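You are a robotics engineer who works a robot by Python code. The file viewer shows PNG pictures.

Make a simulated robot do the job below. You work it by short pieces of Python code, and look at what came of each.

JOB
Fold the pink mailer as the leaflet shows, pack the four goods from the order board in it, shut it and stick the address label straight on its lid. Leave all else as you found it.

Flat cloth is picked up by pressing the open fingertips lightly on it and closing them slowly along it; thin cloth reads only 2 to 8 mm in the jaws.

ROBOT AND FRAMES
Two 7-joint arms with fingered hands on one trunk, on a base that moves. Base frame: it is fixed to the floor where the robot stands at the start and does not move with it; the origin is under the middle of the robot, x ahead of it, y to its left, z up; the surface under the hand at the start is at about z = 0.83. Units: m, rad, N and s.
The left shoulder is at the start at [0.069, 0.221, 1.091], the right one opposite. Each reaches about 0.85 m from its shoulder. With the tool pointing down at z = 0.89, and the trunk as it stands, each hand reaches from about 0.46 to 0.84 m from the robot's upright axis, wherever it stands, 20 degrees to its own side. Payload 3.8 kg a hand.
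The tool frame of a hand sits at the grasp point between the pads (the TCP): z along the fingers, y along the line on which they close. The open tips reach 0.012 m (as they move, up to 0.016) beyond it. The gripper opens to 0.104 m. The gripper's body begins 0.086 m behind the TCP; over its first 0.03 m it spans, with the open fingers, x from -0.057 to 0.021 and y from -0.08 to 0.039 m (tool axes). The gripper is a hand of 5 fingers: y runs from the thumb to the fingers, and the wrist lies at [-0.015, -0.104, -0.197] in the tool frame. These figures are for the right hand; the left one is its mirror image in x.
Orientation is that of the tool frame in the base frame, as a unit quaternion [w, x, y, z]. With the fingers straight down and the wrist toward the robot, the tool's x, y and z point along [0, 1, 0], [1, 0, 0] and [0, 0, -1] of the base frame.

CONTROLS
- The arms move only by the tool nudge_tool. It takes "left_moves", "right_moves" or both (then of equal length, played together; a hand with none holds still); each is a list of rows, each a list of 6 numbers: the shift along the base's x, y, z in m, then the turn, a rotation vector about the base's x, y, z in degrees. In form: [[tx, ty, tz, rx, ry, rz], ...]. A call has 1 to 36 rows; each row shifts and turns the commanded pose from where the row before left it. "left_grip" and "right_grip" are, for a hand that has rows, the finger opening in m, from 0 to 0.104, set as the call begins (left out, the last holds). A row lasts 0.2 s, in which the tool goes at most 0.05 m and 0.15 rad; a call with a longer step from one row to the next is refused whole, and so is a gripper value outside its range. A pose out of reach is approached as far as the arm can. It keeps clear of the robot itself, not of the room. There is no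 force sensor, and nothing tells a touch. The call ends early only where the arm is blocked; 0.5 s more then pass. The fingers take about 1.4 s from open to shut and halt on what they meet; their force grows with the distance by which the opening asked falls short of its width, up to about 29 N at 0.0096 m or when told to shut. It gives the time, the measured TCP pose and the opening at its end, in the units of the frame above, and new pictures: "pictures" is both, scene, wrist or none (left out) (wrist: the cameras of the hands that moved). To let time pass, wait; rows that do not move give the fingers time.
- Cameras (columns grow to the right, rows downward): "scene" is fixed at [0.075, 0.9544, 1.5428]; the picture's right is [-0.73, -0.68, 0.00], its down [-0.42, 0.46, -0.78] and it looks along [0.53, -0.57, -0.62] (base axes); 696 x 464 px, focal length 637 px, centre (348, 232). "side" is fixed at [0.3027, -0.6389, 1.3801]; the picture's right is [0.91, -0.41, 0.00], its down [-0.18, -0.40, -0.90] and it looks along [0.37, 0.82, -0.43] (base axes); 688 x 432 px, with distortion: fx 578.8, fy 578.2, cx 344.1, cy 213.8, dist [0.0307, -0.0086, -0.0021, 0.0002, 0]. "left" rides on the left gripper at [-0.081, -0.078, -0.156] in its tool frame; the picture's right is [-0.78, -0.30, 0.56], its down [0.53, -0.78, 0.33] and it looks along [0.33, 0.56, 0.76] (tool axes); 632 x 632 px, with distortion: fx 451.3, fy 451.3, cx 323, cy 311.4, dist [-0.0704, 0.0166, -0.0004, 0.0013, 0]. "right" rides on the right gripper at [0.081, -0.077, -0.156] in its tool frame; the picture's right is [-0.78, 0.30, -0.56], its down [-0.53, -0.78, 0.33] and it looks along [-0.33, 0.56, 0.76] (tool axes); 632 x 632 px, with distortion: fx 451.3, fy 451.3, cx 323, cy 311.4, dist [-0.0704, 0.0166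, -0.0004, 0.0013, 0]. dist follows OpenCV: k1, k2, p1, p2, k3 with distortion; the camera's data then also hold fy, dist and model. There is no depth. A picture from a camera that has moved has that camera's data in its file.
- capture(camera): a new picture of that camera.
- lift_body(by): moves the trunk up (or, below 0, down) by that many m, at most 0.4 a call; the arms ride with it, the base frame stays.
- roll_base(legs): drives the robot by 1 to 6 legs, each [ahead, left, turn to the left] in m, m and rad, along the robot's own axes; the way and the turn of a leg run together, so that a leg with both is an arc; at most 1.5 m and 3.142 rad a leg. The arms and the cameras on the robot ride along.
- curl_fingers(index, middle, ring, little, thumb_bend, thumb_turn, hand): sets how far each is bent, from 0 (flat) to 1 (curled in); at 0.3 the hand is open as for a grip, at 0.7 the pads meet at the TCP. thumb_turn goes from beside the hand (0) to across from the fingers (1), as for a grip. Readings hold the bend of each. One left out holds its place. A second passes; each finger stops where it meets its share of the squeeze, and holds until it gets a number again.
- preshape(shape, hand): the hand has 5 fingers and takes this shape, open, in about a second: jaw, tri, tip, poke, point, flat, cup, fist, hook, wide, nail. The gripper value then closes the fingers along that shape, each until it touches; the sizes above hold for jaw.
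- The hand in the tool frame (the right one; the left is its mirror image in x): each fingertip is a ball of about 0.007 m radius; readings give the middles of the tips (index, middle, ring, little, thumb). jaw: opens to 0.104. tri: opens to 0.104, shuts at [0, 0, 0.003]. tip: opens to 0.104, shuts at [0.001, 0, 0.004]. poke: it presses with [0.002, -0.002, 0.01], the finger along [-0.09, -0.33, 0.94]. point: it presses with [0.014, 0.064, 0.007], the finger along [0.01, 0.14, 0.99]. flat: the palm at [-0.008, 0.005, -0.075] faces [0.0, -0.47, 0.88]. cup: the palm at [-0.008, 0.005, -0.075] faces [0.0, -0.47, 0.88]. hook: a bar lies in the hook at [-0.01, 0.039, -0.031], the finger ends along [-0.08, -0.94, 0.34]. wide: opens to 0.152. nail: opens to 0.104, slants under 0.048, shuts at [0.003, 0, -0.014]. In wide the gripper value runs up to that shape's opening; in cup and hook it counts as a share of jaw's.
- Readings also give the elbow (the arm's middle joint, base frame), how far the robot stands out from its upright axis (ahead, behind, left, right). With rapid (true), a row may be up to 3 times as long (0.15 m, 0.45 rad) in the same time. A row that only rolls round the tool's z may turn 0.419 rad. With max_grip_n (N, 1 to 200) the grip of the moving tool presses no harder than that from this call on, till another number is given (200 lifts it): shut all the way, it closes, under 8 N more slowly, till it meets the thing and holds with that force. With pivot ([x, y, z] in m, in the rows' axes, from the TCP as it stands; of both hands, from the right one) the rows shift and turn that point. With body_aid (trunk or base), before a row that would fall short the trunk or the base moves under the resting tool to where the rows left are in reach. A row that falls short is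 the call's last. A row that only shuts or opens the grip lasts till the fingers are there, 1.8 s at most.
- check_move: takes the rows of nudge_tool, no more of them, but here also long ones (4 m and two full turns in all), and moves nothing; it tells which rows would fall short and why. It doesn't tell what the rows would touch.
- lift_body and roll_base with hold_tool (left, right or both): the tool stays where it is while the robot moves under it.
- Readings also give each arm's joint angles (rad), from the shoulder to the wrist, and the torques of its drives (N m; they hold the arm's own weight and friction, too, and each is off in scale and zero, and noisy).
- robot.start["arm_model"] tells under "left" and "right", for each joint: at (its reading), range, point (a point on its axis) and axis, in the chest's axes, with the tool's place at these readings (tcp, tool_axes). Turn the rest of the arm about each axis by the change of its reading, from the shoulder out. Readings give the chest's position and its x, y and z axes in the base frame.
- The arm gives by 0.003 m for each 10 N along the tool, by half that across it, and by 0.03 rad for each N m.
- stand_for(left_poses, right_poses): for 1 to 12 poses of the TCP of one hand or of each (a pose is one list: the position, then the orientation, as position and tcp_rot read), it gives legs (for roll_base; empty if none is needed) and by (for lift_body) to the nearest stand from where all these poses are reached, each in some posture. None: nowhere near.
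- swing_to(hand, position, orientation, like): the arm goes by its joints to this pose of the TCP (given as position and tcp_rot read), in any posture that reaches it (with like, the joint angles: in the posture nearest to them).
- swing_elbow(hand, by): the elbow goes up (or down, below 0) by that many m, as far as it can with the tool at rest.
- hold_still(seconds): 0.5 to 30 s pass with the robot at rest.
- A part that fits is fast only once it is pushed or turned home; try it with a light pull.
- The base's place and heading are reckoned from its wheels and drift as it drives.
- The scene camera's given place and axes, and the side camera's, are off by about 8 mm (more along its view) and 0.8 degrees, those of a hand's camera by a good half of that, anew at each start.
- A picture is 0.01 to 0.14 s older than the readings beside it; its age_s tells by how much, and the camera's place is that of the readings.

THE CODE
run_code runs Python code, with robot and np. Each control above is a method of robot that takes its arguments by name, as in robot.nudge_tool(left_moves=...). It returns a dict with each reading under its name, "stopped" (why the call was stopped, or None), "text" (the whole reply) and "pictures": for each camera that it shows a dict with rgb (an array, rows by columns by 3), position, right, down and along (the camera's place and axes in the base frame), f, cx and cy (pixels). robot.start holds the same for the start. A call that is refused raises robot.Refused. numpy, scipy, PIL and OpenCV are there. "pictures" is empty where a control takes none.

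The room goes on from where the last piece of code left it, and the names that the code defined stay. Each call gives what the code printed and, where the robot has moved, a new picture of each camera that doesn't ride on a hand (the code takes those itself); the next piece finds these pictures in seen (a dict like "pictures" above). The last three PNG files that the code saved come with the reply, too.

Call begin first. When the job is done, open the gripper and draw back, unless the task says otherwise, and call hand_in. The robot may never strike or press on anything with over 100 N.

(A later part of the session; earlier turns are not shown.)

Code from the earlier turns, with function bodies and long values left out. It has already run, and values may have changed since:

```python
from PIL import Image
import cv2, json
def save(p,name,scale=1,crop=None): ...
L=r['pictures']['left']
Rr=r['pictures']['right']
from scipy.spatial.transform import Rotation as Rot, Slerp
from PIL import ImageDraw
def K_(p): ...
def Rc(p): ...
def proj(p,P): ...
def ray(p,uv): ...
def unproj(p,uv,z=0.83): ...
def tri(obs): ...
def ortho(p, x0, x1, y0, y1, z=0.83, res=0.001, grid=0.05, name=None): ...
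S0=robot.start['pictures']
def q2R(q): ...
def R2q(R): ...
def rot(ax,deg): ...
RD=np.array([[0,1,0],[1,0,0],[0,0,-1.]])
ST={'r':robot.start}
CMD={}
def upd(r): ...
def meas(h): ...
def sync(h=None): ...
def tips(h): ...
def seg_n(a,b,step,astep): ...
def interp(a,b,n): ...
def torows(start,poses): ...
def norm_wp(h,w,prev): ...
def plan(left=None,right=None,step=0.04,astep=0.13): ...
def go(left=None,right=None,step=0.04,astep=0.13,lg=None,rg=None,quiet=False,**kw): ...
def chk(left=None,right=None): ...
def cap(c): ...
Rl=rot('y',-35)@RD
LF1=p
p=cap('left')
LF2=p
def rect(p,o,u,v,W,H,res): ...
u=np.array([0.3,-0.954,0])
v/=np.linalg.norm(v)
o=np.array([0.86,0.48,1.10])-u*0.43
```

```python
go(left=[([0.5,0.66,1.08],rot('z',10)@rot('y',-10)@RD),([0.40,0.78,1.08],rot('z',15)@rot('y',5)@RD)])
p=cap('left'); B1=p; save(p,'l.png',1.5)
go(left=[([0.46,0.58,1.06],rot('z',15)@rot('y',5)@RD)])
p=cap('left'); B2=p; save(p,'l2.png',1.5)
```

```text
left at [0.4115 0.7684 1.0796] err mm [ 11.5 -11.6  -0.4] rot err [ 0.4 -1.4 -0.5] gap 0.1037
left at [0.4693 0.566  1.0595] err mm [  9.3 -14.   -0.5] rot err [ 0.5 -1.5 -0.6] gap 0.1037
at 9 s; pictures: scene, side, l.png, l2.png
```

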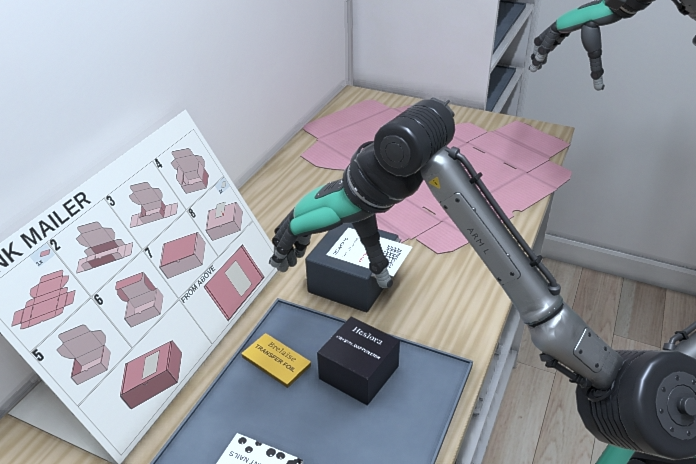

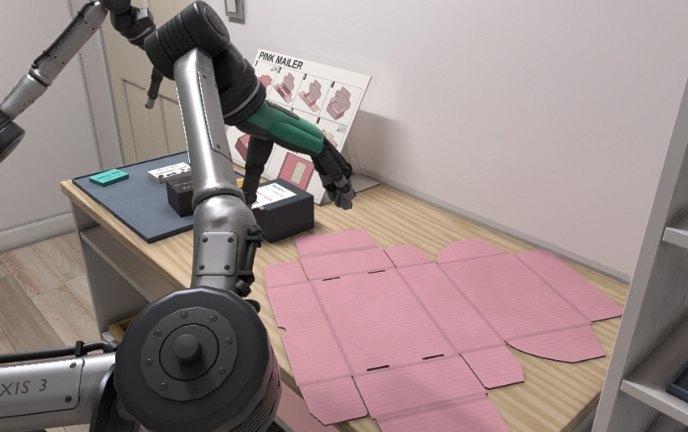

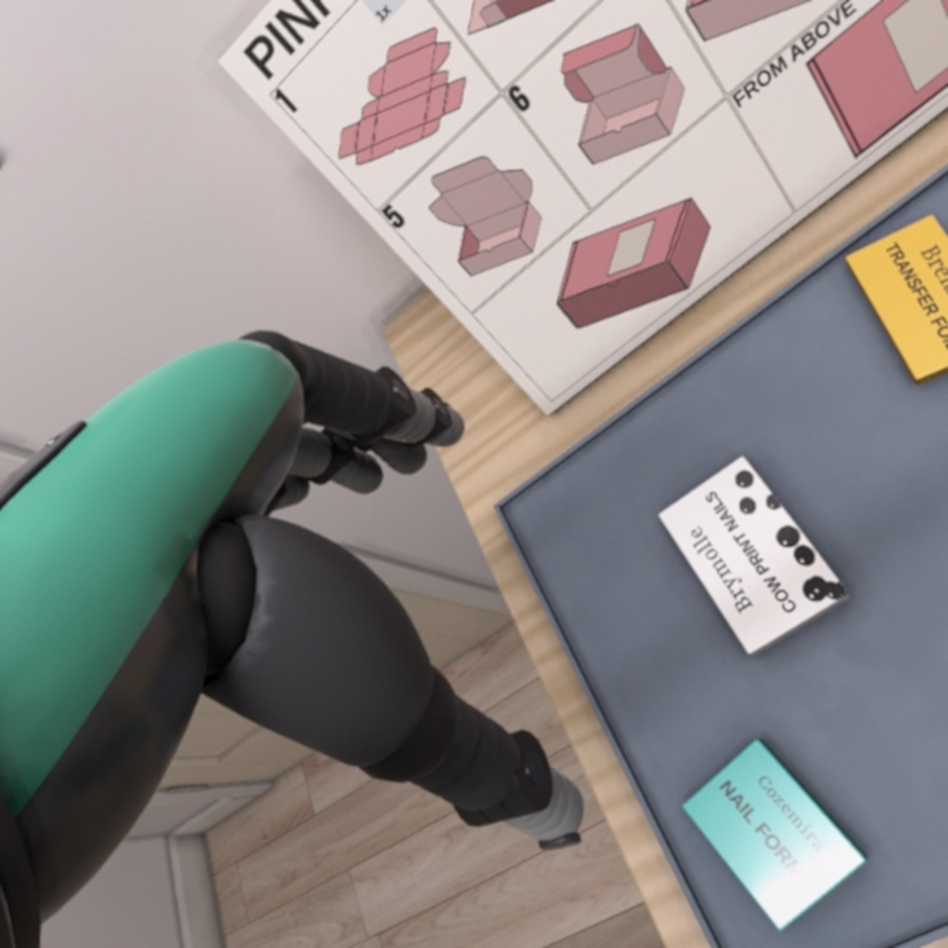

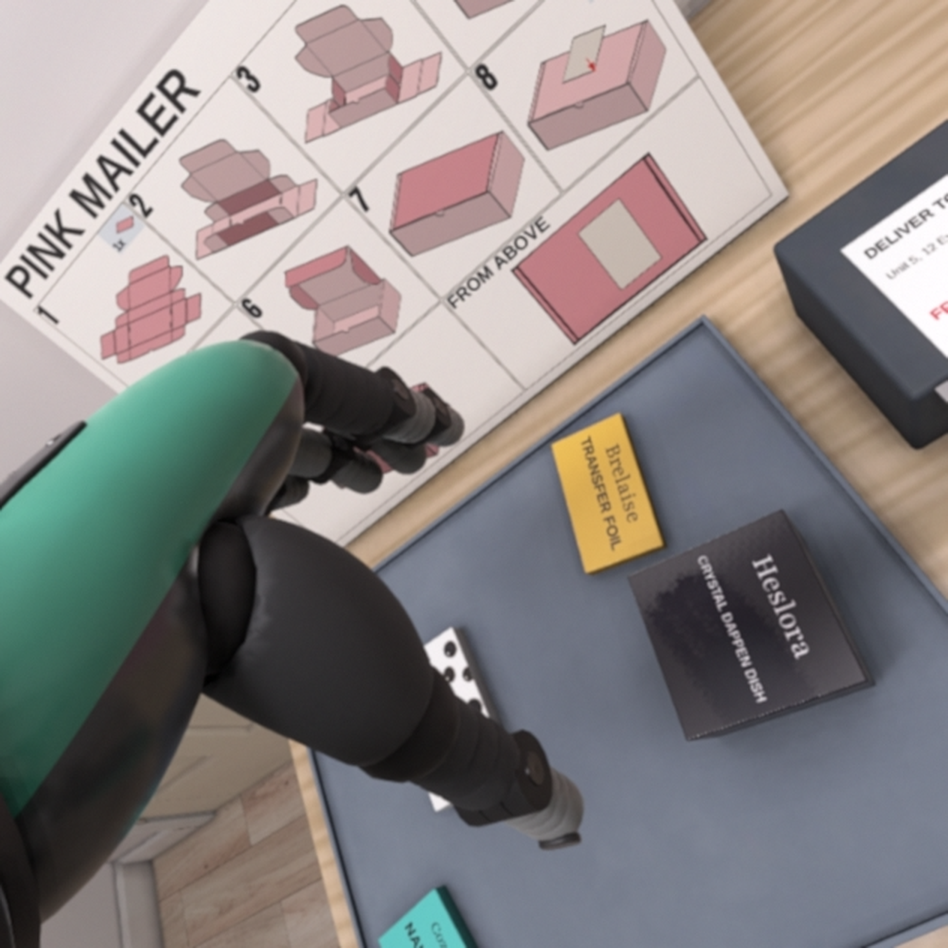

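```python
print(ST['r']['text'])
sync()
def go(left=None,right=None,step=0.04,astep=0.13,lg=None,rg=None,quiet=False,**kw):
    P=plan(left,right,step,astep); n=len(next(iter(P.values())))
    for s in range(0,n,36):
        a=dict(kw)
        for h in P:
            a[h+'_moves']=torows(CMD[h],P[h][s:s+36])
        if s==0:
            if lg is not None:a['left_grip']=lg
            if rg is not None:a['right_grip']=rg
        r=upd(robot.nudge_tool(**a))
        for h in P: CMD[h]=P[h][s:s+36][-1]
        extra=[l for l in r['text'].split('\n') if l.split(':')[0] not in robot.start]
        if extra: print('NOTE:',extra)
        if r['stopped'] or any('short' in l for l in extra):
            print('STOPPED:',r['stopped'])
            for h in P:
                print(h,'cmd',CMD[h][0],'meas',meas(h)[0]); sync(h)
            return False
    if not quiet:
        for h in P:
            p,R=meas(h); print(h,'at',p,'err mm',np.round((p-CMD[h][0])*1000,1),'rot err',np.round(np.degrees(Rot.from_matrix(R@CMD[h][1].T).as_rotvec()),1),'gap',r[h+'_finger_gap'])
    return True
go(left=[([0.48,0.25,1.08],RD)])
FT={}
for b in [0,0.1,0.2,0.3,0.4,0.5,0.6,0.7,0.8,0.9,1.0]:
    r=upd(robot.curl_fingers(index=b,middle=b,ring=b,little=b,thumb_bend=0.0,thumb_turn=0.0,hand='right'))
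    FT[b]=np.array(r['right_fingertips']); print(b,r['right_bend'],FT[b][:4].ravel())
r=upd(robot.curl_fingers(index=0,middle=0,ring=0,little=0,hand='right'))
r=upd(robot.curl_fingers(index=0,middle=0,ring=0,little=0,hand='right'))
TT={}
for t in [0,0.5,0.97]:
  for b in [0,0.15,0.3,0.5,0.7,0.85,1.0]:
    r=upd(robot.curl_fingers(thumb_bend=b,thumb_turn=t,hand='right'))
    TT[(t,b)]=np.array(r['right_fingertips'][4]); print(t,b,r['right_bend'][4:],TT[(t,b)])
```

```text
time: 8.9
left_position: [0.4693, 0.566, 1.0595]
left_tcp_rot: [-0.019, 0.613, 0.79, -0.023]
left_finger_gap: 0.1037
left_shape: jaw
left_bend: [0.3, 0.3, 0.3, 0.3, 0.3, 0.97]
left_fingertips: [[-0.0059, 0.0583, 0.0031], [0.0115, 0.0589, 0.0035], [0.0287, 0.0598, -0.0002], [0.0435, 0.0571, -0.0187], [-0.0006, -0.0591, 0.0022]]
left_joint angles: [0.784, 1.307, 0.173, 1.539, 1.157, -1.726, 0.11]
left_joint torques: [5.97, 16.58, 7.3, 2.35, 0.06, 0.57, 0.01]
left_elbow: [0.1282, 0.5046, 1.0487]
right_position: [0.5021, -0.0322, 1.0814]
right_tcp_rot: [-0.001, 0.707, 0.707, 0.0]
right_finger_gap: 0.1039
right_shape: jaw
right_bend: [0.3, 0.3, 0.3, 0.3, 0.3, 0.97]
right_fingertips: [[0.0065, 0.0574, 0.004], [-0.0116, 0.059, 0.0048], [-0.0269, 0.0591, 0.0003], [-0.0428, 0.0568, -0.0192], [0.0, -0.0589, 0.0026]]
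right_joint angles: [1.778, 0.449, -1.021, 1.868, -2.08, 1.925, -1.977]
right_joint torques: [14.14, -0.24, 7.07, -0.08, -0.67, -0.48, 0.05]
right_elbow: [0.34, -0.3239, 1.1095]
left joints allow a turn about the tool's z of: [1.047, -0.873]
trunk travel left (down, up): [-0.175, 0.281]
robot x, y, heading: [0.0028, -0.0032, -0.0]
stands out: [0.58, 0.316, 0.634, 0.395]
chest position: [0.029, 0.0004, 1.1018]
chest axes: [[0.9793, 0.0, -0.2026], [-0.0001, 1.0, -0.0003], [0.2026, 0.0003, 0.9793]]
NOTE: ["left joints allow a turn about the tool's z of: [2.618, -2.269]"]
left at [0.4814 0.2506 1.0821] err mm [1.4 0.6 2.1] rot err [-0.2  0.2 -0. ] gap 0.1037
0 [0.13, 0.04, 0.0, 0.16, 0.04, 0.58] [ 0.0109  0.0822 -0.012  -0.0107  0.1008 -0.0163 -0.0328  0.0975 -0.0236 -0.0496  0.0654 -0.025 ]
0.1 [0.09, 0.1, 0.1, 0.09, 0.08, 0.2] [ 0.0104  0.0855 -0.0133 -0.0108  0.0922 -0.0066 -0.0311  0.0867 -0.0131 -0.0495  0.0709 -0.0307]
0.2 [0.2, 0.2, 0.2, 0.19, 0.05, 0.0] [ 0.0079  0.0722 -0.003  -0.0117  0.076   0.0005 -0.0285  0.0742 -0.0057 -0.0461  0.0648 -0.0242]
0.3 [0.3, 0.3, 0.3, 0.3, 0.05, 0.0] [ 0.0062  0.0601  0.0028 -0.0111  0.0592  0.0045 -0.0277  0.0599  0.     -0.044   0.0554 -0.0186]
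0.4 [0.3, 0.39, 0.4, 0.39, 0.05, 0.0] [ 0.0062  0.0601  0.0028 -0.0108  0.0471  0.0034 -0.0274  0.0455 -0.0004 -0.0422  0.0481 -0.0146]
0.5 [0.41, 0.5, 0.5, 0.41, 0.05, 0.0] [ 0.0054  0.0435  0.0059 -0.0114  0.0328  0.0041 -0.0281  0.0345  0.0002 -0.0446  0.0466 -0.0133]
0.6 [0.6, 0.6, 0.6, 0.47, 0.05, 0.0] [ 0.0061  0.0198  0.0047 -0.0105  0.0201  0.0042 -0.028   0.0216 -0.0003 -0.0472  0.0367 -0.0105]
0.7 [0.7, 0.7, 0.7, 0.54, 0.05, 0.0] [ 0.0056  0.0067  0.0035 -0.0108  0.0071  0.0044 -0.027   0.0084  0.     -0.0412  0.0263 -0.0095]
0.8 [0.76, 0.8, 0.8, 0.61, 0.05, 0.0] [ 0.005  -0.0059 -0.0048 -0.009  -0.0101 -0.0163 -0.0252 -0.0121 -0.019  -0.0408  0.0164 -0.009 ]
0.9 [0.85, 0.9, 0.9, 0.68, 0.05, 0.0] [ 0.0047 -0.0159 -0.026  -0.009  -0.0148 -0.0381 -0.0236 -0.0167 -0.0426 -0.041   0.0067 -0.0104]
1.0 [0.93, 1.0, 1.0, 0.74, 0.04, 0.0] [ 0.0058 -0.014  -0.0455 -0.0089 -0.0069 -0.0572 -0.0246 -0.0095 -0.0626 -0.04   -0.0047 -0.0137]
0 0 [0.04, 0.0] [ 0.1071 -0.0445 -0.0886]
0 0.15 [0.2, 0.01] [ 0.1077 -0.0385 -0.0858]
0 0.3 [0.29, 0.01] [ 0.1076 -0.0295 -0.0806]
0 0.5 [0.4, 0.1] [ 0.1007 -0.0039 -0.0739]
0 0.7 [0.33, 0.11] [ 0.0943  0.0153 -0.0669]
0 0.85 [0.91, 0.2] [ 0.0733  0.0317 -0.0552]
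0 1.0 [1.0, 0.0] [ 0.039   0.0428 -0.0543]
0.5 0 [0.28, 0.35] [ 0.0855 -0.059  -0.0378]
0.5 0.15 [0.23, 0.48] [ 0.0723 -0.0666 -0.0258]
0.5 0.3 [0.3, 0.49] [ 0.072  -0.0565 -0.021 ]
0.5 0.5 [0.32, 0.56] [ 0.0701 -0.0474 -0.0169]
0.5 0.7 [0.32, 0.48] [ 0.0637 -0.0208 -0.0104]
0.5 0.85 [0.95, 0.28] [ 0.0492  0.0183 -0.0216]
0.5 1.0 [1.0, 0.27] [ 0.0344  0.0371 -0.0399]
0.97 0 [0.15, 0.32] [ 0.083  -0.0607 -0.0362]
0.97 0.15 [0.25, 0.84] [ 0.023  -0.0731 -0.0045]
0.97 0.3 [0.31, 0.95] [ 0.0049 -0.0602  0.0021]
0.97 0.5 [0.32, 1.0] [ 0.002  -0.047   0.0035]
0.97 0.7 [0.32, 1.0] [ 0.0029 -0.0142  0.0046]
0.97 0.85 [0.8, 0.85] [0.0052 0.0023 0.0018]
0.97 1.0 [1.0, 0.47] [ 0.0199  0.0367 -0.0334]
at 51 s; pictures: scene, side
```

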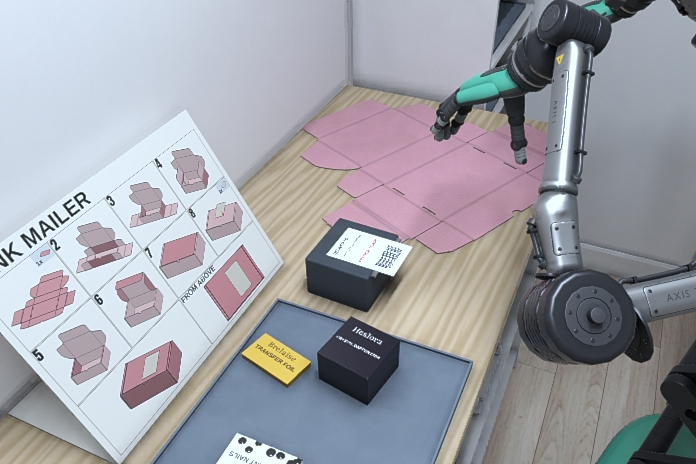

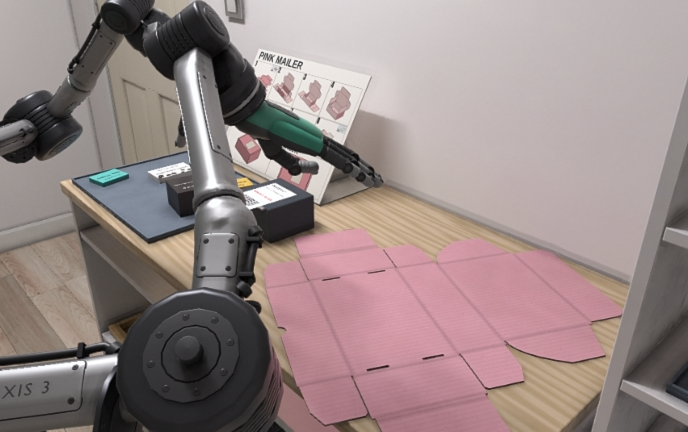

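```python
def shape(s,h,wait=1.0):
    r=upd(robot.preshape(shape=s,hand=h))
    if wait: r=upd(robot.hold_still(seconds=wait))
    return r
def grip(h,g,n=3,**kw):
    r=upd(robot.nudge_tool(**{h+'_moves':[[0]*6]*n,h+'_grip':g},**kw)); return r
shape('jaw','right')
Rl=rot('z',-85)@rot('y',-35)@RD
print(chk(left=[([0.56,0.17,1.10],Rl)]))
go(left=[([0.56,0.19,1.10],Rl)])
p=cap('left'); save(p,'l.png',1.5)
```

```text
every row is in reach
left fingertips at the last pose, as now bent (base frame): [[0.56, 0.122, 1.131], [0.577, 0.122, 1.131], [0.594, 0.125, 1.135], [0.607, 0.139, 1.149], [0.558, 0.218, 1.065]]
NOTE: ["left joints allow a turn about the tool's z of: [0.698, -3.84]"]
left at [0.5628 0.1908 1.0997] err mm [ 2.8  0.8 -0.3] rot err [-0.2  0.1 -0.4] gap 0.1037
at 57 s; pictures: scene, side, l.png
```

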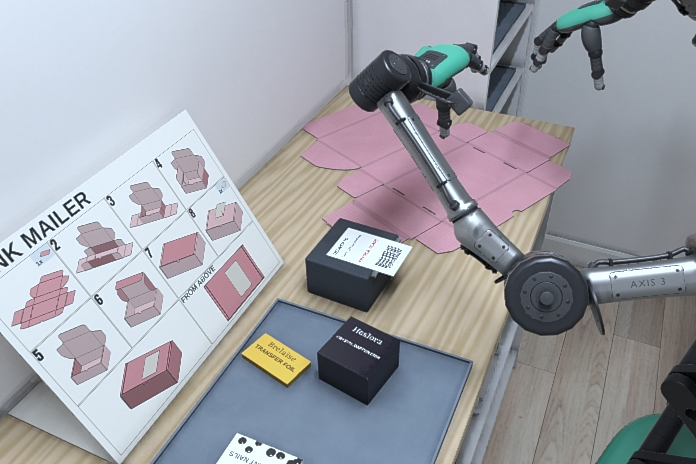

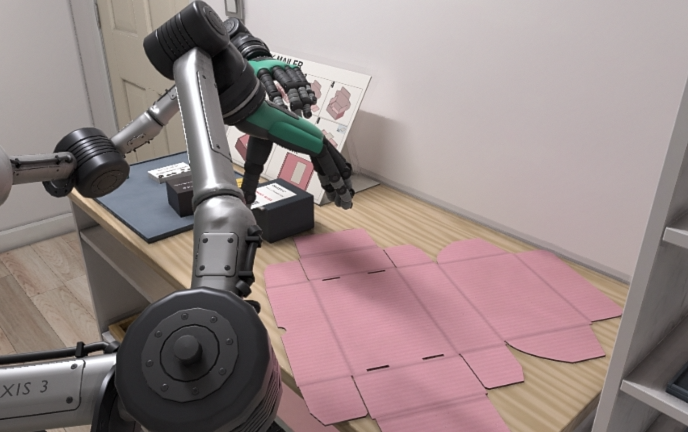

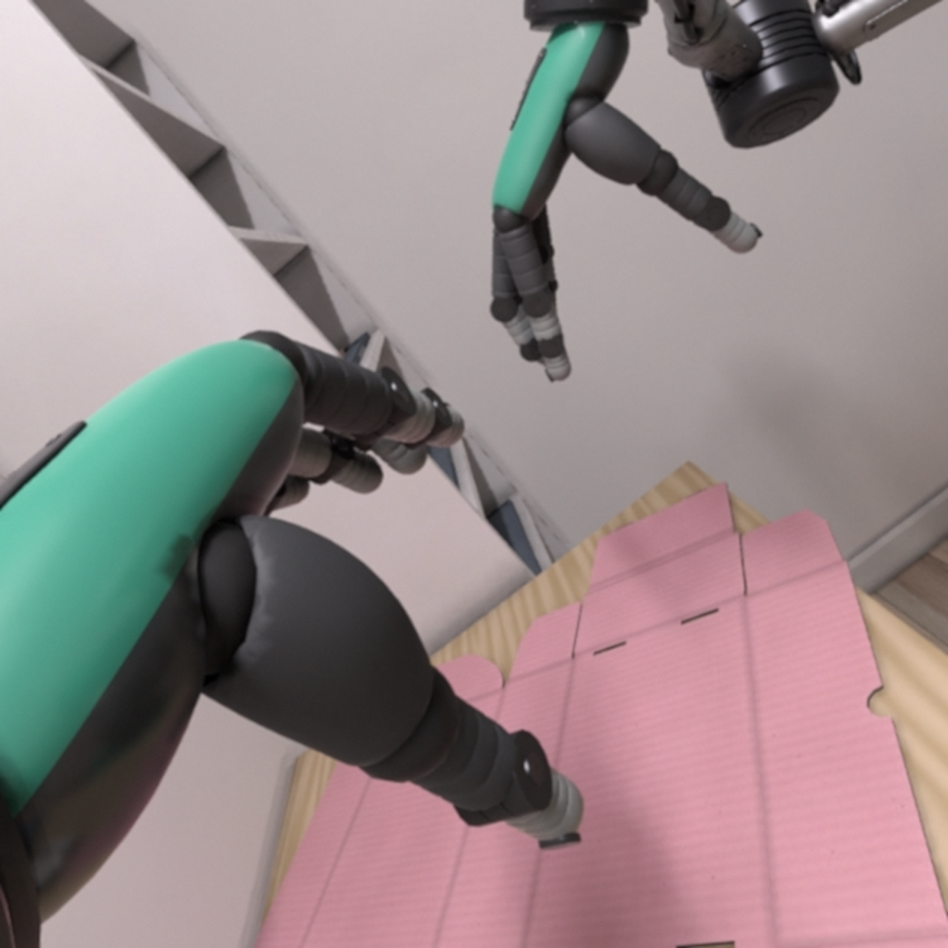

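```python
go(right=[([0.50,0.03,1.08],RD)],left=[([0.56,0.19,1.05],rot('z',-85)@rot('y',-42)@RD)])
def profile(p,h='right',x=0.003,res=0.0005,y0=-0.13,y1=0.12,z0=-0.16,z1=0.03,label=''):
    P,R=meas(h); o=P+R@np.array([x,y0,z0])
    im=Image.fromarray(rect(p,o,R[:,1],R[:,2],y1-y0,z1-z0,res)); d=ImageDraw.Draw(im,'RGBA')
    for y in np.arange(np.ceil(y0/.02)*.02,y1,.02):
        d.line([((y-y0)/res,0),((y-y0)/res,im.height)],fill=(0,0,255,50)); d.text(((y-y0)/res,0),'%d'%round(y*1000),fill=(0,0,255))
    for z in np.arange(np.ceil(z0/.02)*.02,z1,.02):
        d.line([(0,(z-z0)/res),(im.width,(z-z0)/res)],fill=(0,0,255,50)); d.text((0,(z-z0)/res),'%d'%round(z*1000),fill=(0,0,255))
    for t in ST['r'][h+'_fingertips']:
        c=((t[1]-y0)/res,(t[2]-z0)/res); rr=0.007/res; d.ellipse([c[0]-rr,c[1]-rr,c[0]+rr,c[1]+rr],outline=(255,0,0,200))
    d.text((30,im.height-15),label,fill=(255,0,0))
    return im
def tile(ims,n,name):
    w=max(i.width for i in ims);h=max(i.height for i in ims); m=(len(ims)+n-1)//n
    T=Image.new('RGB',(w*n,h*m))
    for k,i in enumerate(ims): T.paste(i,((k%n)*w,(k//n)*h))
    T.save(name)
ims=[];SH={}
for s,g in [('jaw',0.104),('jaw',0.05),('jaw',0.0),('nail',0.048),('nail',0.025),('nail',0.0),('poke',None),('point',None),('flat',None),('wide',None),('hook',None),('tip',0.0)]:
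    if ST['r']['right_shape']!=s: shape(s,'right',1.5)
    if g is not None: grip('right',g,8)
    p=cap('left'); ims.append(profile(p,label=s+' '+str(g))); SH[(s,g)]=np.array(ST['r']['right_fingertips']); print(s,g,ST['r']['right_bend'],SH[(s,g)].ravel())
tile(ims[:6],3,'a.png');tile(ims[6:],3,'b.png')
```

```text
NOTE: ["left joints allow a turn about the tool's z of: [0.873, -4.189]", "right joints allow a turn about the tool's z of: [1.571, -1.047]"]
left at [0.5627 0.1918 1.0497] err mm [ 2.7  1.8 -0.3] rot err [-0.1  0.2  0.1] gap 0.1037
right at [0.5025 0.0302 1.0794] err mm [ 2.5  0.2 -0.6] rot err [-0.2  0.2  0. ] gap 0.1028
jaw 0.104 [0.31, 0.3, 0.3, 0.33, 0.3, 0.97] [ 0.0058  0.0573  0.0025 -0.0112  0.0588  0.0037 -0.0276  0.06    0.0004 -0.0437  0.0545 -0.0167  0.     -0.0599  0.0014]
jaw 0.05 [0.51, 0.51, 0.51, 0.51, 0.5, 1.0] [ 0.005   0.0316  0.0031 -0.0106  0.0313  0.0041 -0.0272  0.0326 -0.0004 -0.0435  0.035  -0.0115 -0.0001 -0.0332  0.002 ]
jaw 0.0 [0.7, 0.72, 0.71, 0.71, 0.75, 1.0] [ 0.0061  0.0036  0.0041 -0.0113  0.0016  0.0035 -0.0269  0.0036 -0.0001 -0.0432  0.006  -0.0122 -0.0008 -0.0001  0.0002]
nail 0.048 [0.6, 0.93, 0.95, 0.96, 0.38, 1.0] [ 0.0006  0.0313 -0.0136 -0.0089 -0.0041 -0.047  -0.0251 -0.0067 -0.0554 -0.0358 -0.008  -0.0622  0.001  -0.0318 -0.0133]
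nail 0.025 [0.71, 0.93, 0.95, 0.96, 0.5, 1.0] [ 0.0015  0.0195 -0.0141 -0.0089 -0.0041 -0.047  -0.0251 -0.0067 -0.0554 -0.0358 -0.008  -0.0622  0.0014 -0.0204 -0.0157]
nail 0.0 [0.77, 1.0, 1.0, 1.0, 0.51, 1.0] [ 0.0042  0.0023 -0.0136 -0.008  -0.0031 -0.0575 -0.0247 -0.0058 -0.0649 -0.0369 -0.0062 -0.0701  0.0015 -0.0056 -0.016 ]
poke None [0.71, 0.93, 0.95, 0.96, 1.0, 1.0] [ 0.0015  0.0011  0.0035 -0.009  -0.0025 -0.0469 -0.0248 -0.007  -0.0549 -0.0371 -0.0085 -0.0621  0.0062 -0.0031 -0.04  ]
point None [0.29, 1.0, 1.0, 1.0, 0.99, 0.88] [ 0.0139  0.0631 -0.0004 -0.0102 -0.0075 -0.0565 -0.0246 -0.0103 -0.0627 -0.0367 -0.0091 -0.067   0.0171  0.0307 -0.0269]
flat None [0.0, 0.0, 0.0, 0.0, 0.7, 0.0] [ 0.0115  0.0954 -0.0246 -0.0111  0.1059 -0.0189 -0.0318  0.0983 -0.0241 -0.0542  0.0757 -0.0358  0.0406  0.0562 -0.0474]
wide None [0.14, 0.16, 0.13, 0.0, 0.0, 1.0] [ 0.0061  0.0819 -0.0138 -0.0112  0.083  -0.0128 -0.0277  0.0842 -0.017  -0.0465  0.0785 -0.0378  0.0007 -0.0843 -0.0148]
hook None [0.59, 0.53, 0.57, 0.67, 0.77, 0.13] [ 0.0076  0.0332 -0.016  -0.0095  0.0366 -0.0104 -0.0287  0.0316 -0.015  -0.0469  0.022  -0.0306  0.0496  0.0478 -0.0423]
tip 0.0 [0.76, 0.98, 1.0, 1.0, 0.74, 1.0] [ 0.0047 -0.0143 -0.0032 -0.0092 -0.0018 -0.0547 -0.0249 -0.005  -0.0632 -0.037  -0.0063 -0.0681 -0.0072  0.009  -0.0022]
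at 99 s; pictures: scene, side, a.png, b.png
```

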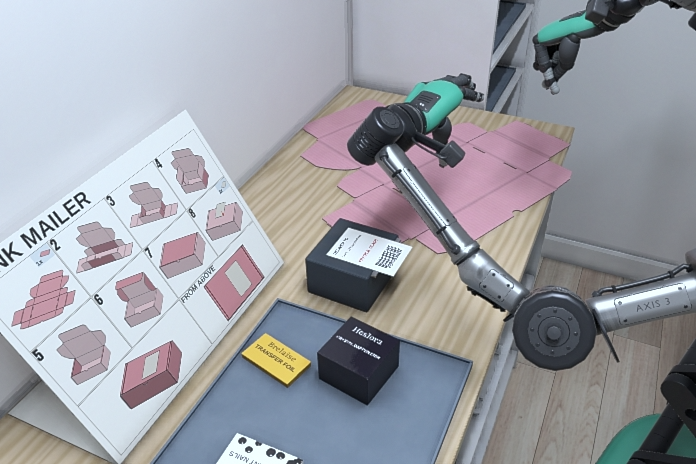

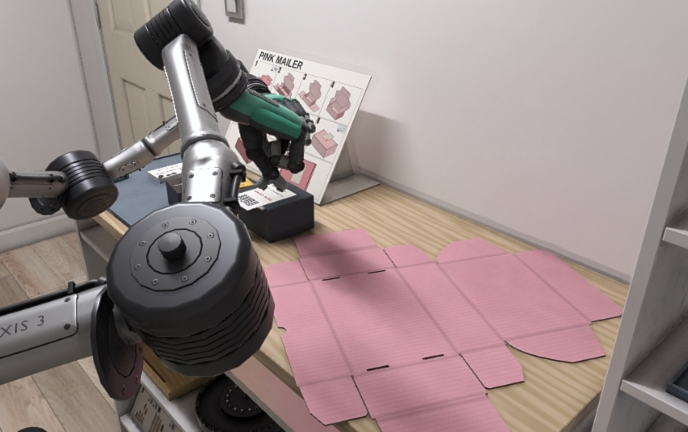

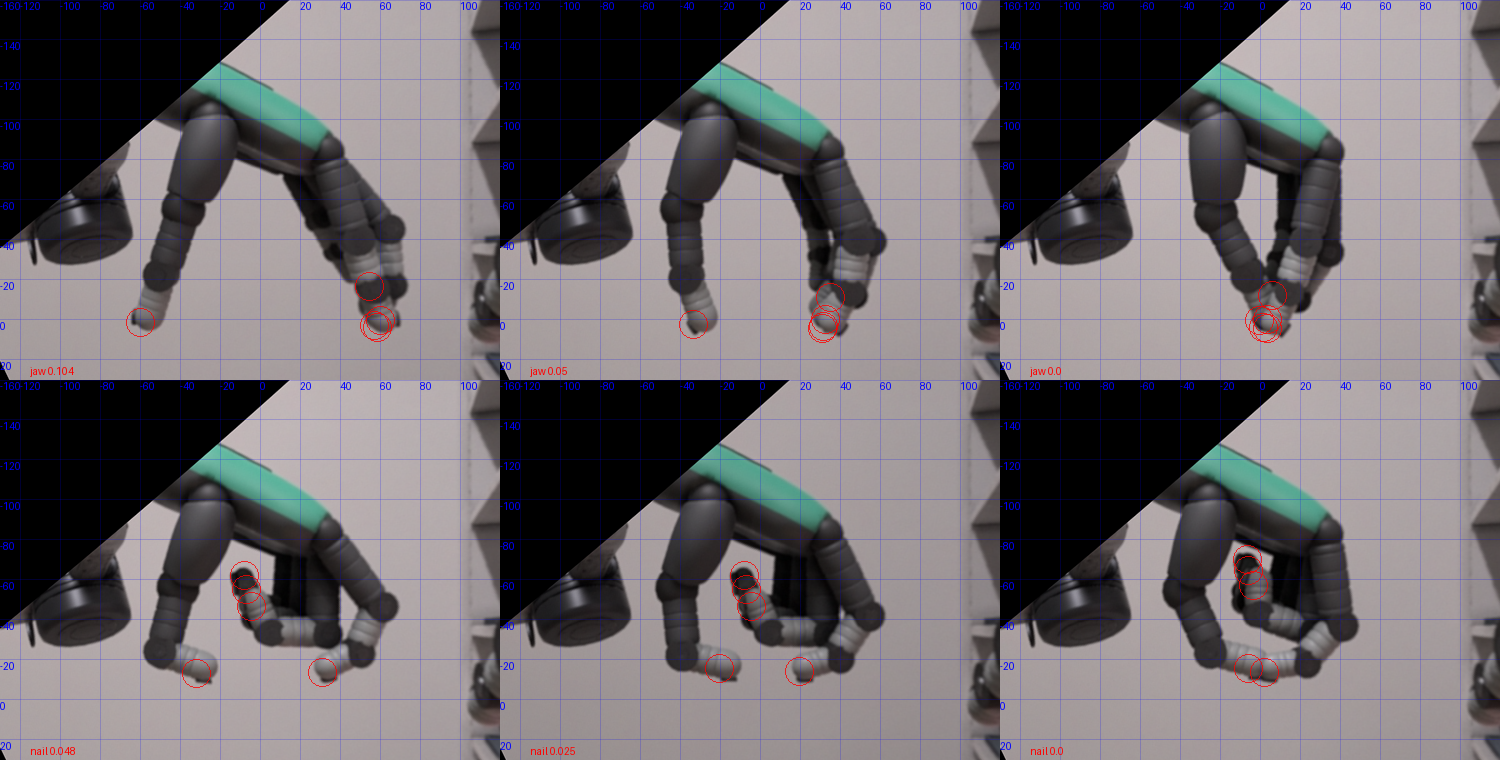

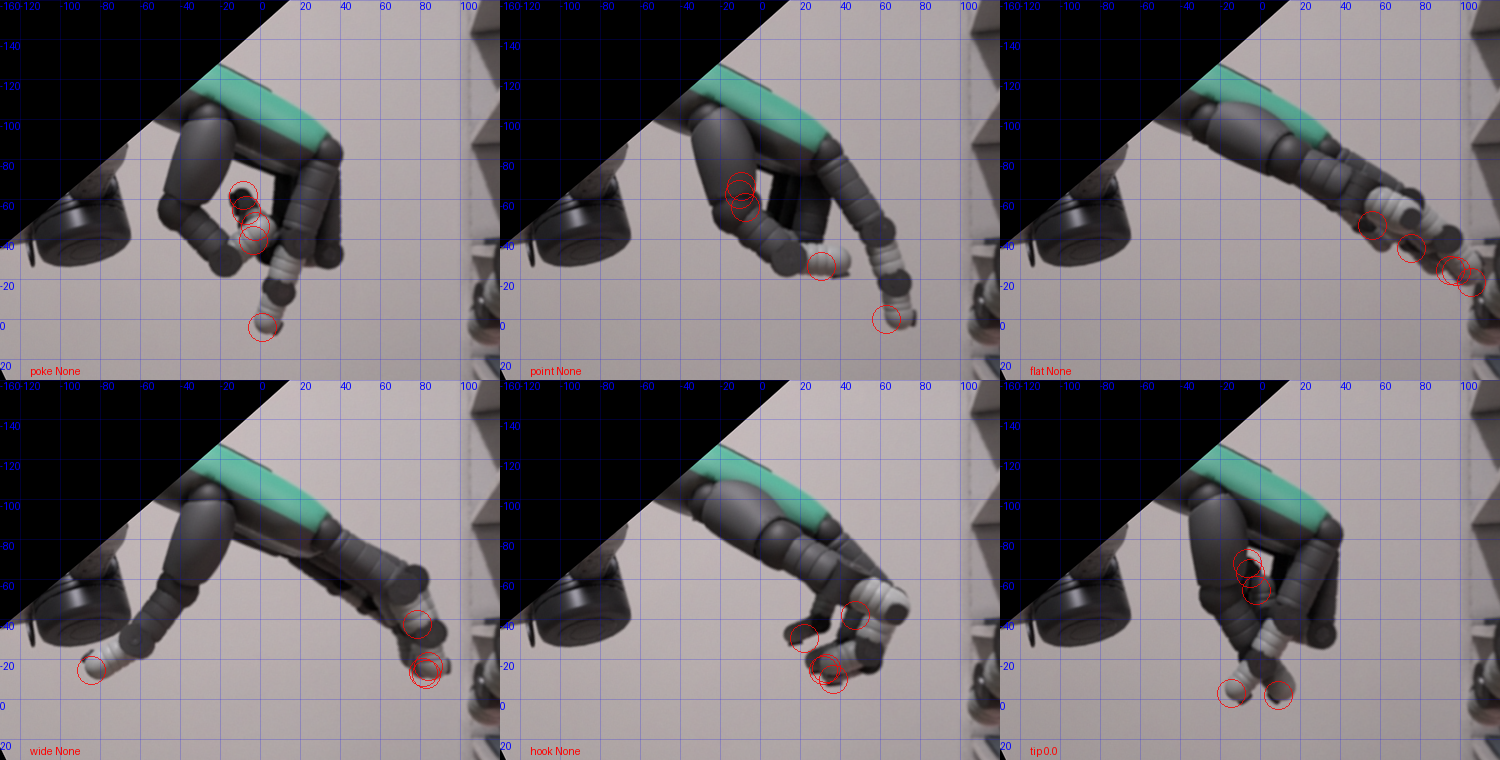

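```python
print('wall right (floor)',unproj(Rr,np.array([(528,800),(526,940)])/1.5,0.0), unproj(S0['scene'],[(545,256),(610,272)],0.0))
print('table front',unproj(Rr,np.array([(0,678),(255,709),(450,727)])/1.5), unproj(S0['scene'],[(574,128),(550,205),(456,463)]))
print('table right',unproj(Rr,np.array([(603,205),(614,560)])/1.5), unproj(S0['scene'],[(349,86),(574,128)]))
print('table back',unproj(Rr,np.array([(603,205),(270,5)])/1.5), unproj(S0['scene'],[(349,86),(243,190)]))
print('shelf front',unproj(Rr,np.array([(614,512)])/1.5), unproj(S0['scene'],[(486,110)]))
shape('jaw','right')
go(left=[([0.52,0.25,1.08],RD)],right=[([0.52,-0.12,1.08],RD)])
```

```text
wall right (floor) [[ 0.684  -0.8566  0.    ]
 [ 0.4421 -0.9358  0.    ]] [[ 0.7625 -0.8603  0.    ]
 [ 0.5463 -0.9404  0.    ]]
table front [[ 0.4522  0.0719  0.83  ]
 [ 0.491  -0.0496  0.83  ]
 [ 0.532  -0.1731  0.83  ]] [[ 0.5682 -0.327   0.83  ]
 [ 0.4605 -0.0237  0.83  ]
 [ 0.2758  0.5425  0.83  ]]
table right [[ 1.123  -0.1515  0.83  ]
 [ 0.7199 -0.2746  0.83  ]] [[ 1.0866 -0.138   0.83  ]
 [ 0.5682 -0.327   0.83  ]]
table back [[ 1.123  -0.1515  0.83  ]
 [ 1.0046  0.2211  0.83  ]] [[ 1.0866 -0.138   0.83  ]
 [ 0.926   0.3408  0.83  ]]
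shelf front [[ 0.7634 -0.2629  0.83  ]] [[ 0.7619 -0.2646  0.83  ]]
NOTE: ["left joints allow a turn about the tool's z of: [2.094, -2.269]", "right joints allow a turn about the tool's z of: [2.094, -0.698]"]
left at [0.5222 0.2511 1.0808] err mm [2.2 1.1 0.8] rot err [-0.1 -0.1 -0.1] gap 0.1037
right at [ 0.5213 -0.1207  1.081 ] err mm [ 1.3 -0.7  1. ] rot err [ 0.  0. -0.] gap 0.0967
at 104 s; pictures: scene, side
```

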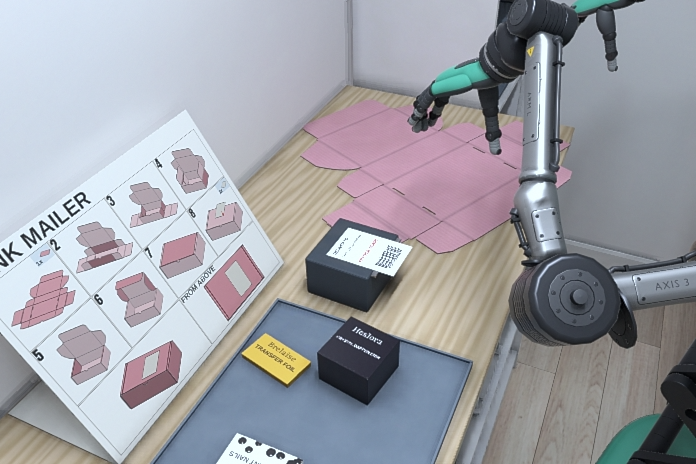

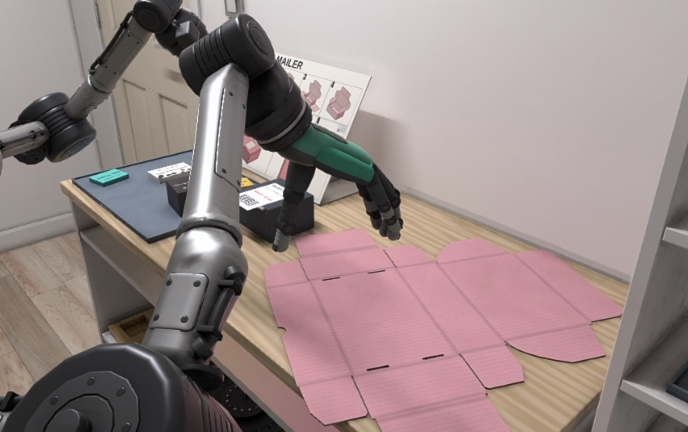

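```python
r=upd(robot.roll_base(legs=[[0,0,0.317],[0.02,-0.165,0]])); print(r['text'])
TH=0.317; RT=rot('z',np.degrees(TH)); OT=np.array([r['robot x, y, heading'][0],r['robot x, y, heading'][1],0.])
def b2t(P): return (np.array(P,float)-OT)@RT
def t2b(P): return np.array(P,float)@RT.T+OT
def meas(h):
    r=ST['r']; return b2t(r[h+'_position']),RT.T@q2R(r[h+'_tcp_rot'])
def torows(start,poses):
    rows=[];a=start
    for b in poses:
        rows.append([float(v) for v in list(RT@(b[0]-a[0]))+list(RT@np.degrees(Rot.from_matrix(b[1]@a[1].T).as_rotvec()))]);a=b
    return rows
def camT(p):
    q=dict(p); q['position']=b2t(p['position'])
    for k in('right','down','along'): q[k]=RT.T@np.array(p[k])
    return q
def capraw(c): return camT(robot.capture(camera=c)['pictures'][c])
sync(); print(CMD)
```

```text
time: 108.9
left_position: [0.4876, 0.2513, 1.0803]
left_tcp_rot: [-0.001, 0.585, 0.811, 0.001]
left_finger_gap: 0.1037
left_shape: jaw
left_bend: [0.3, 0.3, 0.3, 0.3, 0.3, 0.97]
left_fingertips: [[-0.0059, 0.0583, 0.0031], [0.0115, 0.0589, 0.0035], [0.0287, 0.0598, -0.0002], [0.0435, 0.0571, -0.0187], [-0.0006, -0.0591, 0.0022]]
left_joint angles: [1.496, 0.969, -0.648, 1.951, 1.157, -1.817, 0.698]
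left_joint torques: [8.7, 2.24, 7.69, 0.58, -0.82, 0.33, -0.01]
left_elbow: [0.1636, 0.3553, 1.0676]
right_position: [0.6044, -0.1015, 1.0807]
right_tcp_rot: [-0.001, 0.584, 0.812, 0.0]
right_finger_gap: 0.0967
right_shape: jaw
right_bend: [0.31, 0.3, 0.3, 0.34, 0.33, 0.97]
right_fingertips: [[0.006, 0.058, 0.0035], [-0.0104, 0.0587, 0.0045], [-0.0277, 0.0583, 0.0013], [-0.0436, 0.054, -0.0171], [0.0004, -0.06, 0.0017]]
right_joint angles: [1.93, 0.777, -1.187, 1.925, -1.887, 1.71, -2.082]
right_joint torques: [12.7, -0.51, 7.7, -0.95, -0.53, -0.58, 0.03]
right_elbow: [0.477, -0.4431, 1.1384]
trunk travel left (down, up): [-0.176, 0.281]
robot x, y, heading: [0.0714, -0.1495, 0.321]
stands out: [0.598, 0.358, 0.53, 0.481]
chest position: [0.0998, -0.1421, 1.0998]
chest axes: [[0.9281, 0.3105, -0.2055], [-0.317, 0.9484, 0.0014], [0.1953, 0.0638, 0.9787]]
{'left': (array([0.5204, 0.2511, 1.0803]), array([[-0.004 ,  1.    ,  0.0004],
       [ 1.    ,  0.004 ,  0.0028],
       [ 0.0028,  0.0005, -1.    ]])), 'right': (array([ 0.5214, -0.1205,  1.0807]), array([[-0.0068,  1.    , -0.0012],
       [ 1.    ,  0.0068,  0.0016],
       [ 0.0016, -0.0012, -1.    ]]))}
at 109 s; pictures: scene, side
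```

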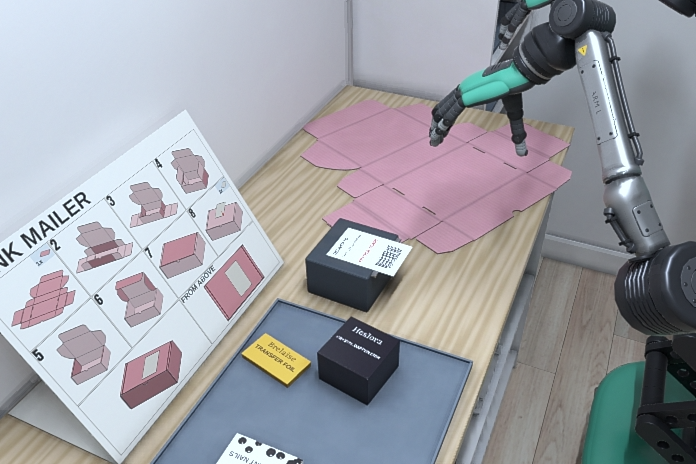

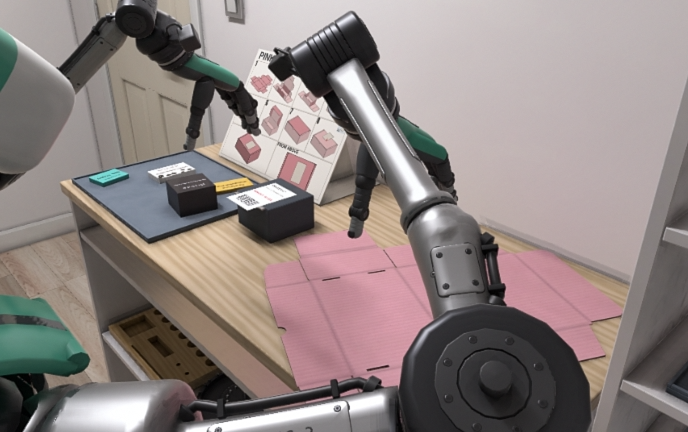

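```python
def go(left=None,right=None,step=0.04,astep=0.13,lg=None,rg=None,quiet=False,**kw):
    P=plan(left,right,step,astep); n=len(next(iter(P.values())))
    for s in range(0,n,36):
        a=dict(kw)
        for h in P:
            a[h+'_moves']=torows(CMD[h],P[h][s:s+36])
        if s==0:
            if lg is not None:a['left_grip']=lg
            if rg is not None:a['right_grip']=rg
        r=upd(robot.nudge_tool(**a))
        for h in P: CMD[h]=P[h][s:s+36][-1]
        extra=[l for l in r['text'].split('\n') if l.split(':')[0] not in robot.start and 'allow a turn' not in l]
        if extra: print('NOTE:',extra)
        big=any(np.linalg.norm(meas(h)[0]-CMD[h][0])>0.009 for h in P)
        if r['stopped'] or big or any('short' in l for l in extra):
            print('STOPPED:',r['stopped'])
            for h in P:
                print(h,'cmd',CMD[h][0],'meas',meas(h)[0]); sync(h)
            return False
    if not quiet:
        for h in P:
            p,R=meas(h); print(h,'at',p,'err mm',np.round((p-CMD[h][0])*1000,1),'rot err',np.round(np.degrees(Rot.from_matrix(R@CMD[h][1].T).as_rotvec()),1),'gap',r[h+'_finger_gap'])
    return True
def ori(yaw=0,pitch=0,roll=0):
    # yaw about z; pitch>0 lifts the fingertips forward; roll about the heading axis
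    return rot('z',yaw)@rot('x',roll)@rot('y',-pitch)@RD
CAL={'left':[],'right':[]}
go(left=[([0.50,0.33,1.10],ori(0,0))])
for p,o in [([0.52,-0.10,1.08],ori(0,0)),([0.55,-0.10,1.00],ori(20,0)),([0.58,-0.12,1.02],ori(55,0)),([0.62,-0.10,1.02],ori(80,5)),([0.60,-0.08,1.08],ori(40,-10)),([0.55,0.0,1.0],ori(10,15)),([0.62,-0.03,1.10],ori(30,10)),([0.5,-0.15,1.12],ori(30,10))]:
    if not go(right=[(p,o)]): break
    upd(robot.hold_still(seconds=0.5))
    CAL['right'].append((capraw('right'),meas('right')))
tile([Image.fromarray(c[0]['rgb']).resize((420,420)) for c in CAL['right']],4,'a.png')
```

```text
left at [0.4996 0.331  1.099 ] err mm [-0.4  1.  -1. ] rot err [0.  0.  0.2] gap 0.1037
right at [ 0.5209 -0.0975  1.0809] err mm [0.9 2.5 0.9] rot err [ 0.1  0.1 -0.2] gap 0.0967
right at [ 0.5504 -0.0992  1.0004] err mm [0.4 0.8 0.4] rot err [-0.4  0.1  0.1] gap 0.0967
NOTE: ['right hand out of reach, approached as far as the arm can: row 4 (row 4: joint 7 at its end (1 is at the shoulder); short by 0.005 m and 0.07 rad)']
STOPPED: None
right cmd [ 0.58 -0.12  1.02] meas [ 0.5706 -0.1108  1.0132]
at 118 s; pictures: scene, side, a.png
```

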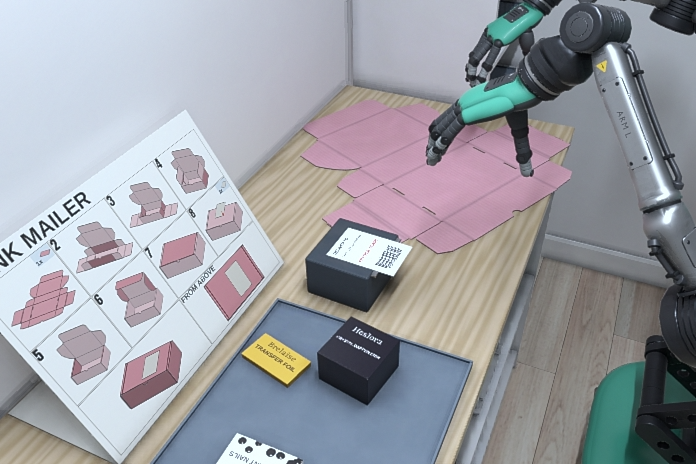

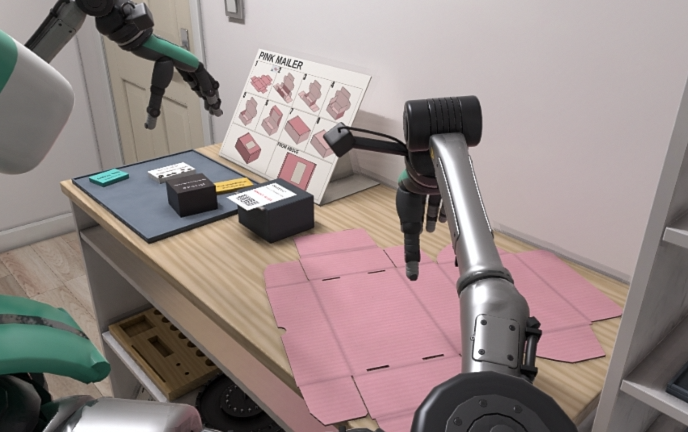

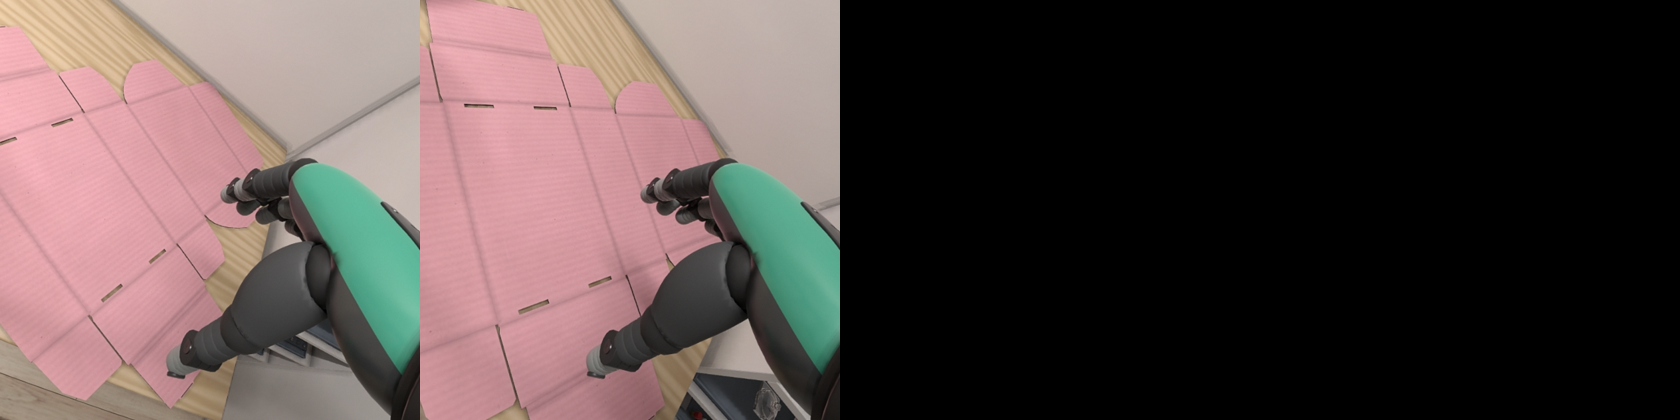

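```python
from scipy.optimize import least_squares
AM=robot.start['arm_model']
def chest():
    r=ST['r']; return b2t(r['chest position']), RT.T@np.array(r['chest axes']).T
def rodr(a,t):
    x,y,z=a; Kx=np.array([[0,-z,y],[z,0,-x],[-y,x,0]]); return np.eye(3)+np.sin(t)*Kx+(1-np.cos(t))*Kx@Kx
AMn={h:dict(at=np.array(AM[h]['at']),ax=[np.array(a)/np.linalg.norm(a) for a in AM[h]['axis']],pt=np.array(AM[h]['point']),tcp=np.array(AM[h]['tcp']),R=np.array(AM[h]['tool_axes']).T,rng=np.array(AM[h]['range'])) for h in('left','right')}
def fk(h,q,ch=None,full=False):
    m=AMn[h]; c,Rch=ch or chest(); R=Rch.copy(); t=c.copy(); pts=[];axs=[]
    for i in range(7):
        pts.append(R@m['pt'][i]+t); axs.append(R@m['ax'][i])
        Ri=rodr(m['ax'][i],q[i]-m['at'][i]); t=t+R@(m['pt'][i]-Ri@m['pt'][i]); R=R@Ri
    out=(R@m['tcp']+t,R@m['R'])
    return (out,np.array(pts),np.array(axs)) if full else out
def jq(h): return np.array(ST['r'][h+'_joint angles'])
def ik(h,p,R,q0=None,ch=None,it=60,margin=0.03):
    ch=ch or chest(); q=np.array(jq(h) if q0 is None else q0,float); rng=AMn[h]['rng']
    for k in range(it):
        (pp,RR),pts,axs=fk(h,q,ch,True)
        e=np.r_[np.array(p)-pp,0.25*Rot.from_matrix(R@RR.T).as_rotvec()]
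        if np.linalg.norm(e)<2e-4: break
        J=np.r_[np.cross(axs,pp-pts).T,0.25*axs.T]
        w=np.ones(7)
        for _ in range(2):
            dq=(w[:,None]*J.T)@np.linalg.solve((J*w)@J.T+1e-4*np.eye(6),e)
            bad=((q+dq>rng[:,1]-margin)&(dq>0))|((q+dq<rng[:,0]+margin)&(dq<0))
            if not bad.any(): break
            w[bad]=1e-3
        s=min(1,0.3/np.abs(dq).max()); q=np.clip(q+dq*s,rng[:,0]+margin,rng[:,1]-margin)
    return q,float(np.linalg.norm(e))
for h in('left','right'):
    (p,R),pts,axs=fk(h,jq(h),full=True); print(h,jq(h),p-meas(h)[0],np.degrees(Rot.from_matrix(R@meas(h)[1].T).as_rotvec()),pts[3],b2t(ST['r'][h+'_elbow']))
    print((pts[5]-p)@R)
ql=jq('left')
for sg in [(1,1,1,1,1,1,1),(1,1,1,1,1,-1,1),(1,1,1,1,-1,1,-1)]:
    print(sg,fk('right',ql*np.array(sg))[0],meas('left')[0])
for yaw in [-60,-30,0,30,60,90,120,150]:
    print(yaw,ik('right',[0.58,-0.1,0.9],ori(yaw),q0=[1.5,1.0,-0.6,1.9,1.1,-1.8,0.7]))
```

```text
left [ 1.442  1.159 -0.513  1.918  1.285 -1.787  0.532] [-0.0019  0.0006  0.0008] [-0.004  -0.0526 -0.0256] [0.1968 0.4844 1.0715] [0.1938 0.4832 1.073 ]
[ 0.015  -0.1044 -0.1973]
right [ 1.745  0.824 -1.185  1.714 -1.627  1.29  -3.011] [-0.001   0.0001  0.    ] [ 0.0351 -0.0016  0.0566] [ 0.2895 -0.4147  1.0939] [ 0.2895 -0.415   1.0961]
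[-0.015  -0.1045 -0.1972]
(1, 1, 1, 1, 1, 1, 1) [ 0.5016 -0.325   1.1   ] [0.4995 0.331  1.0991]
(1, 1, 1, 1, 1, -1, 1) [ 0.209  -0.3523  1.4178] [0.4995 0.331  1.0991]
(1, 1, 1, 1, -1, 1, -1) [ 0.266  -0.4959  1.3911] [0.4995 0.331  1.0991]
-60 (array([ 1.8839,  0.3874, -1.6827,  1.5274,  1.1307, -1.8668,  2.12  ]), 4.457288966180228e-06)
-30 (array([ 1.3639,  0.4799, -1.0654,  1.7569,  0.5608, -1.8966,  1.4198]), 1.401406953058111e-06)
0 (array([ 1.2898,  0.6281, -0.9773,  1.8589,  0.7028, -1.585 ,  0.9491]), 1.6996116303156672e-06)
30 (array([ 1.2286,  0.6941, -0.8684,  1.8079,  0.9875, -1.3563,  0.3549]), 3.4729787343888535e-06)
60 (array([ 1.2447,  0.657 , -0.8151,  1.6173,  1.3407, -1.3478, -0.311 ]), 1.4927577121486749e-05)
90 (array([ 1.3323,  0.528 , -0.8165,  1.3258,  1.5767, -1.5573, -0.918 ]), 1.0166042859354787e-05)
120 (array([ 1.4727,  0.3465, -0.879 ,  0.966 ,  1.6536, -1.8426, -1.4674]), 9.132072980455084e-06)
150 (array([ 1.8331,  0.153 , -1.7227,  0.5345,  2.2513, -1.9286, -2.1457]), 5.0682281042721925e-05)
at 118 s; pictures: none, as the robot has not moved
```

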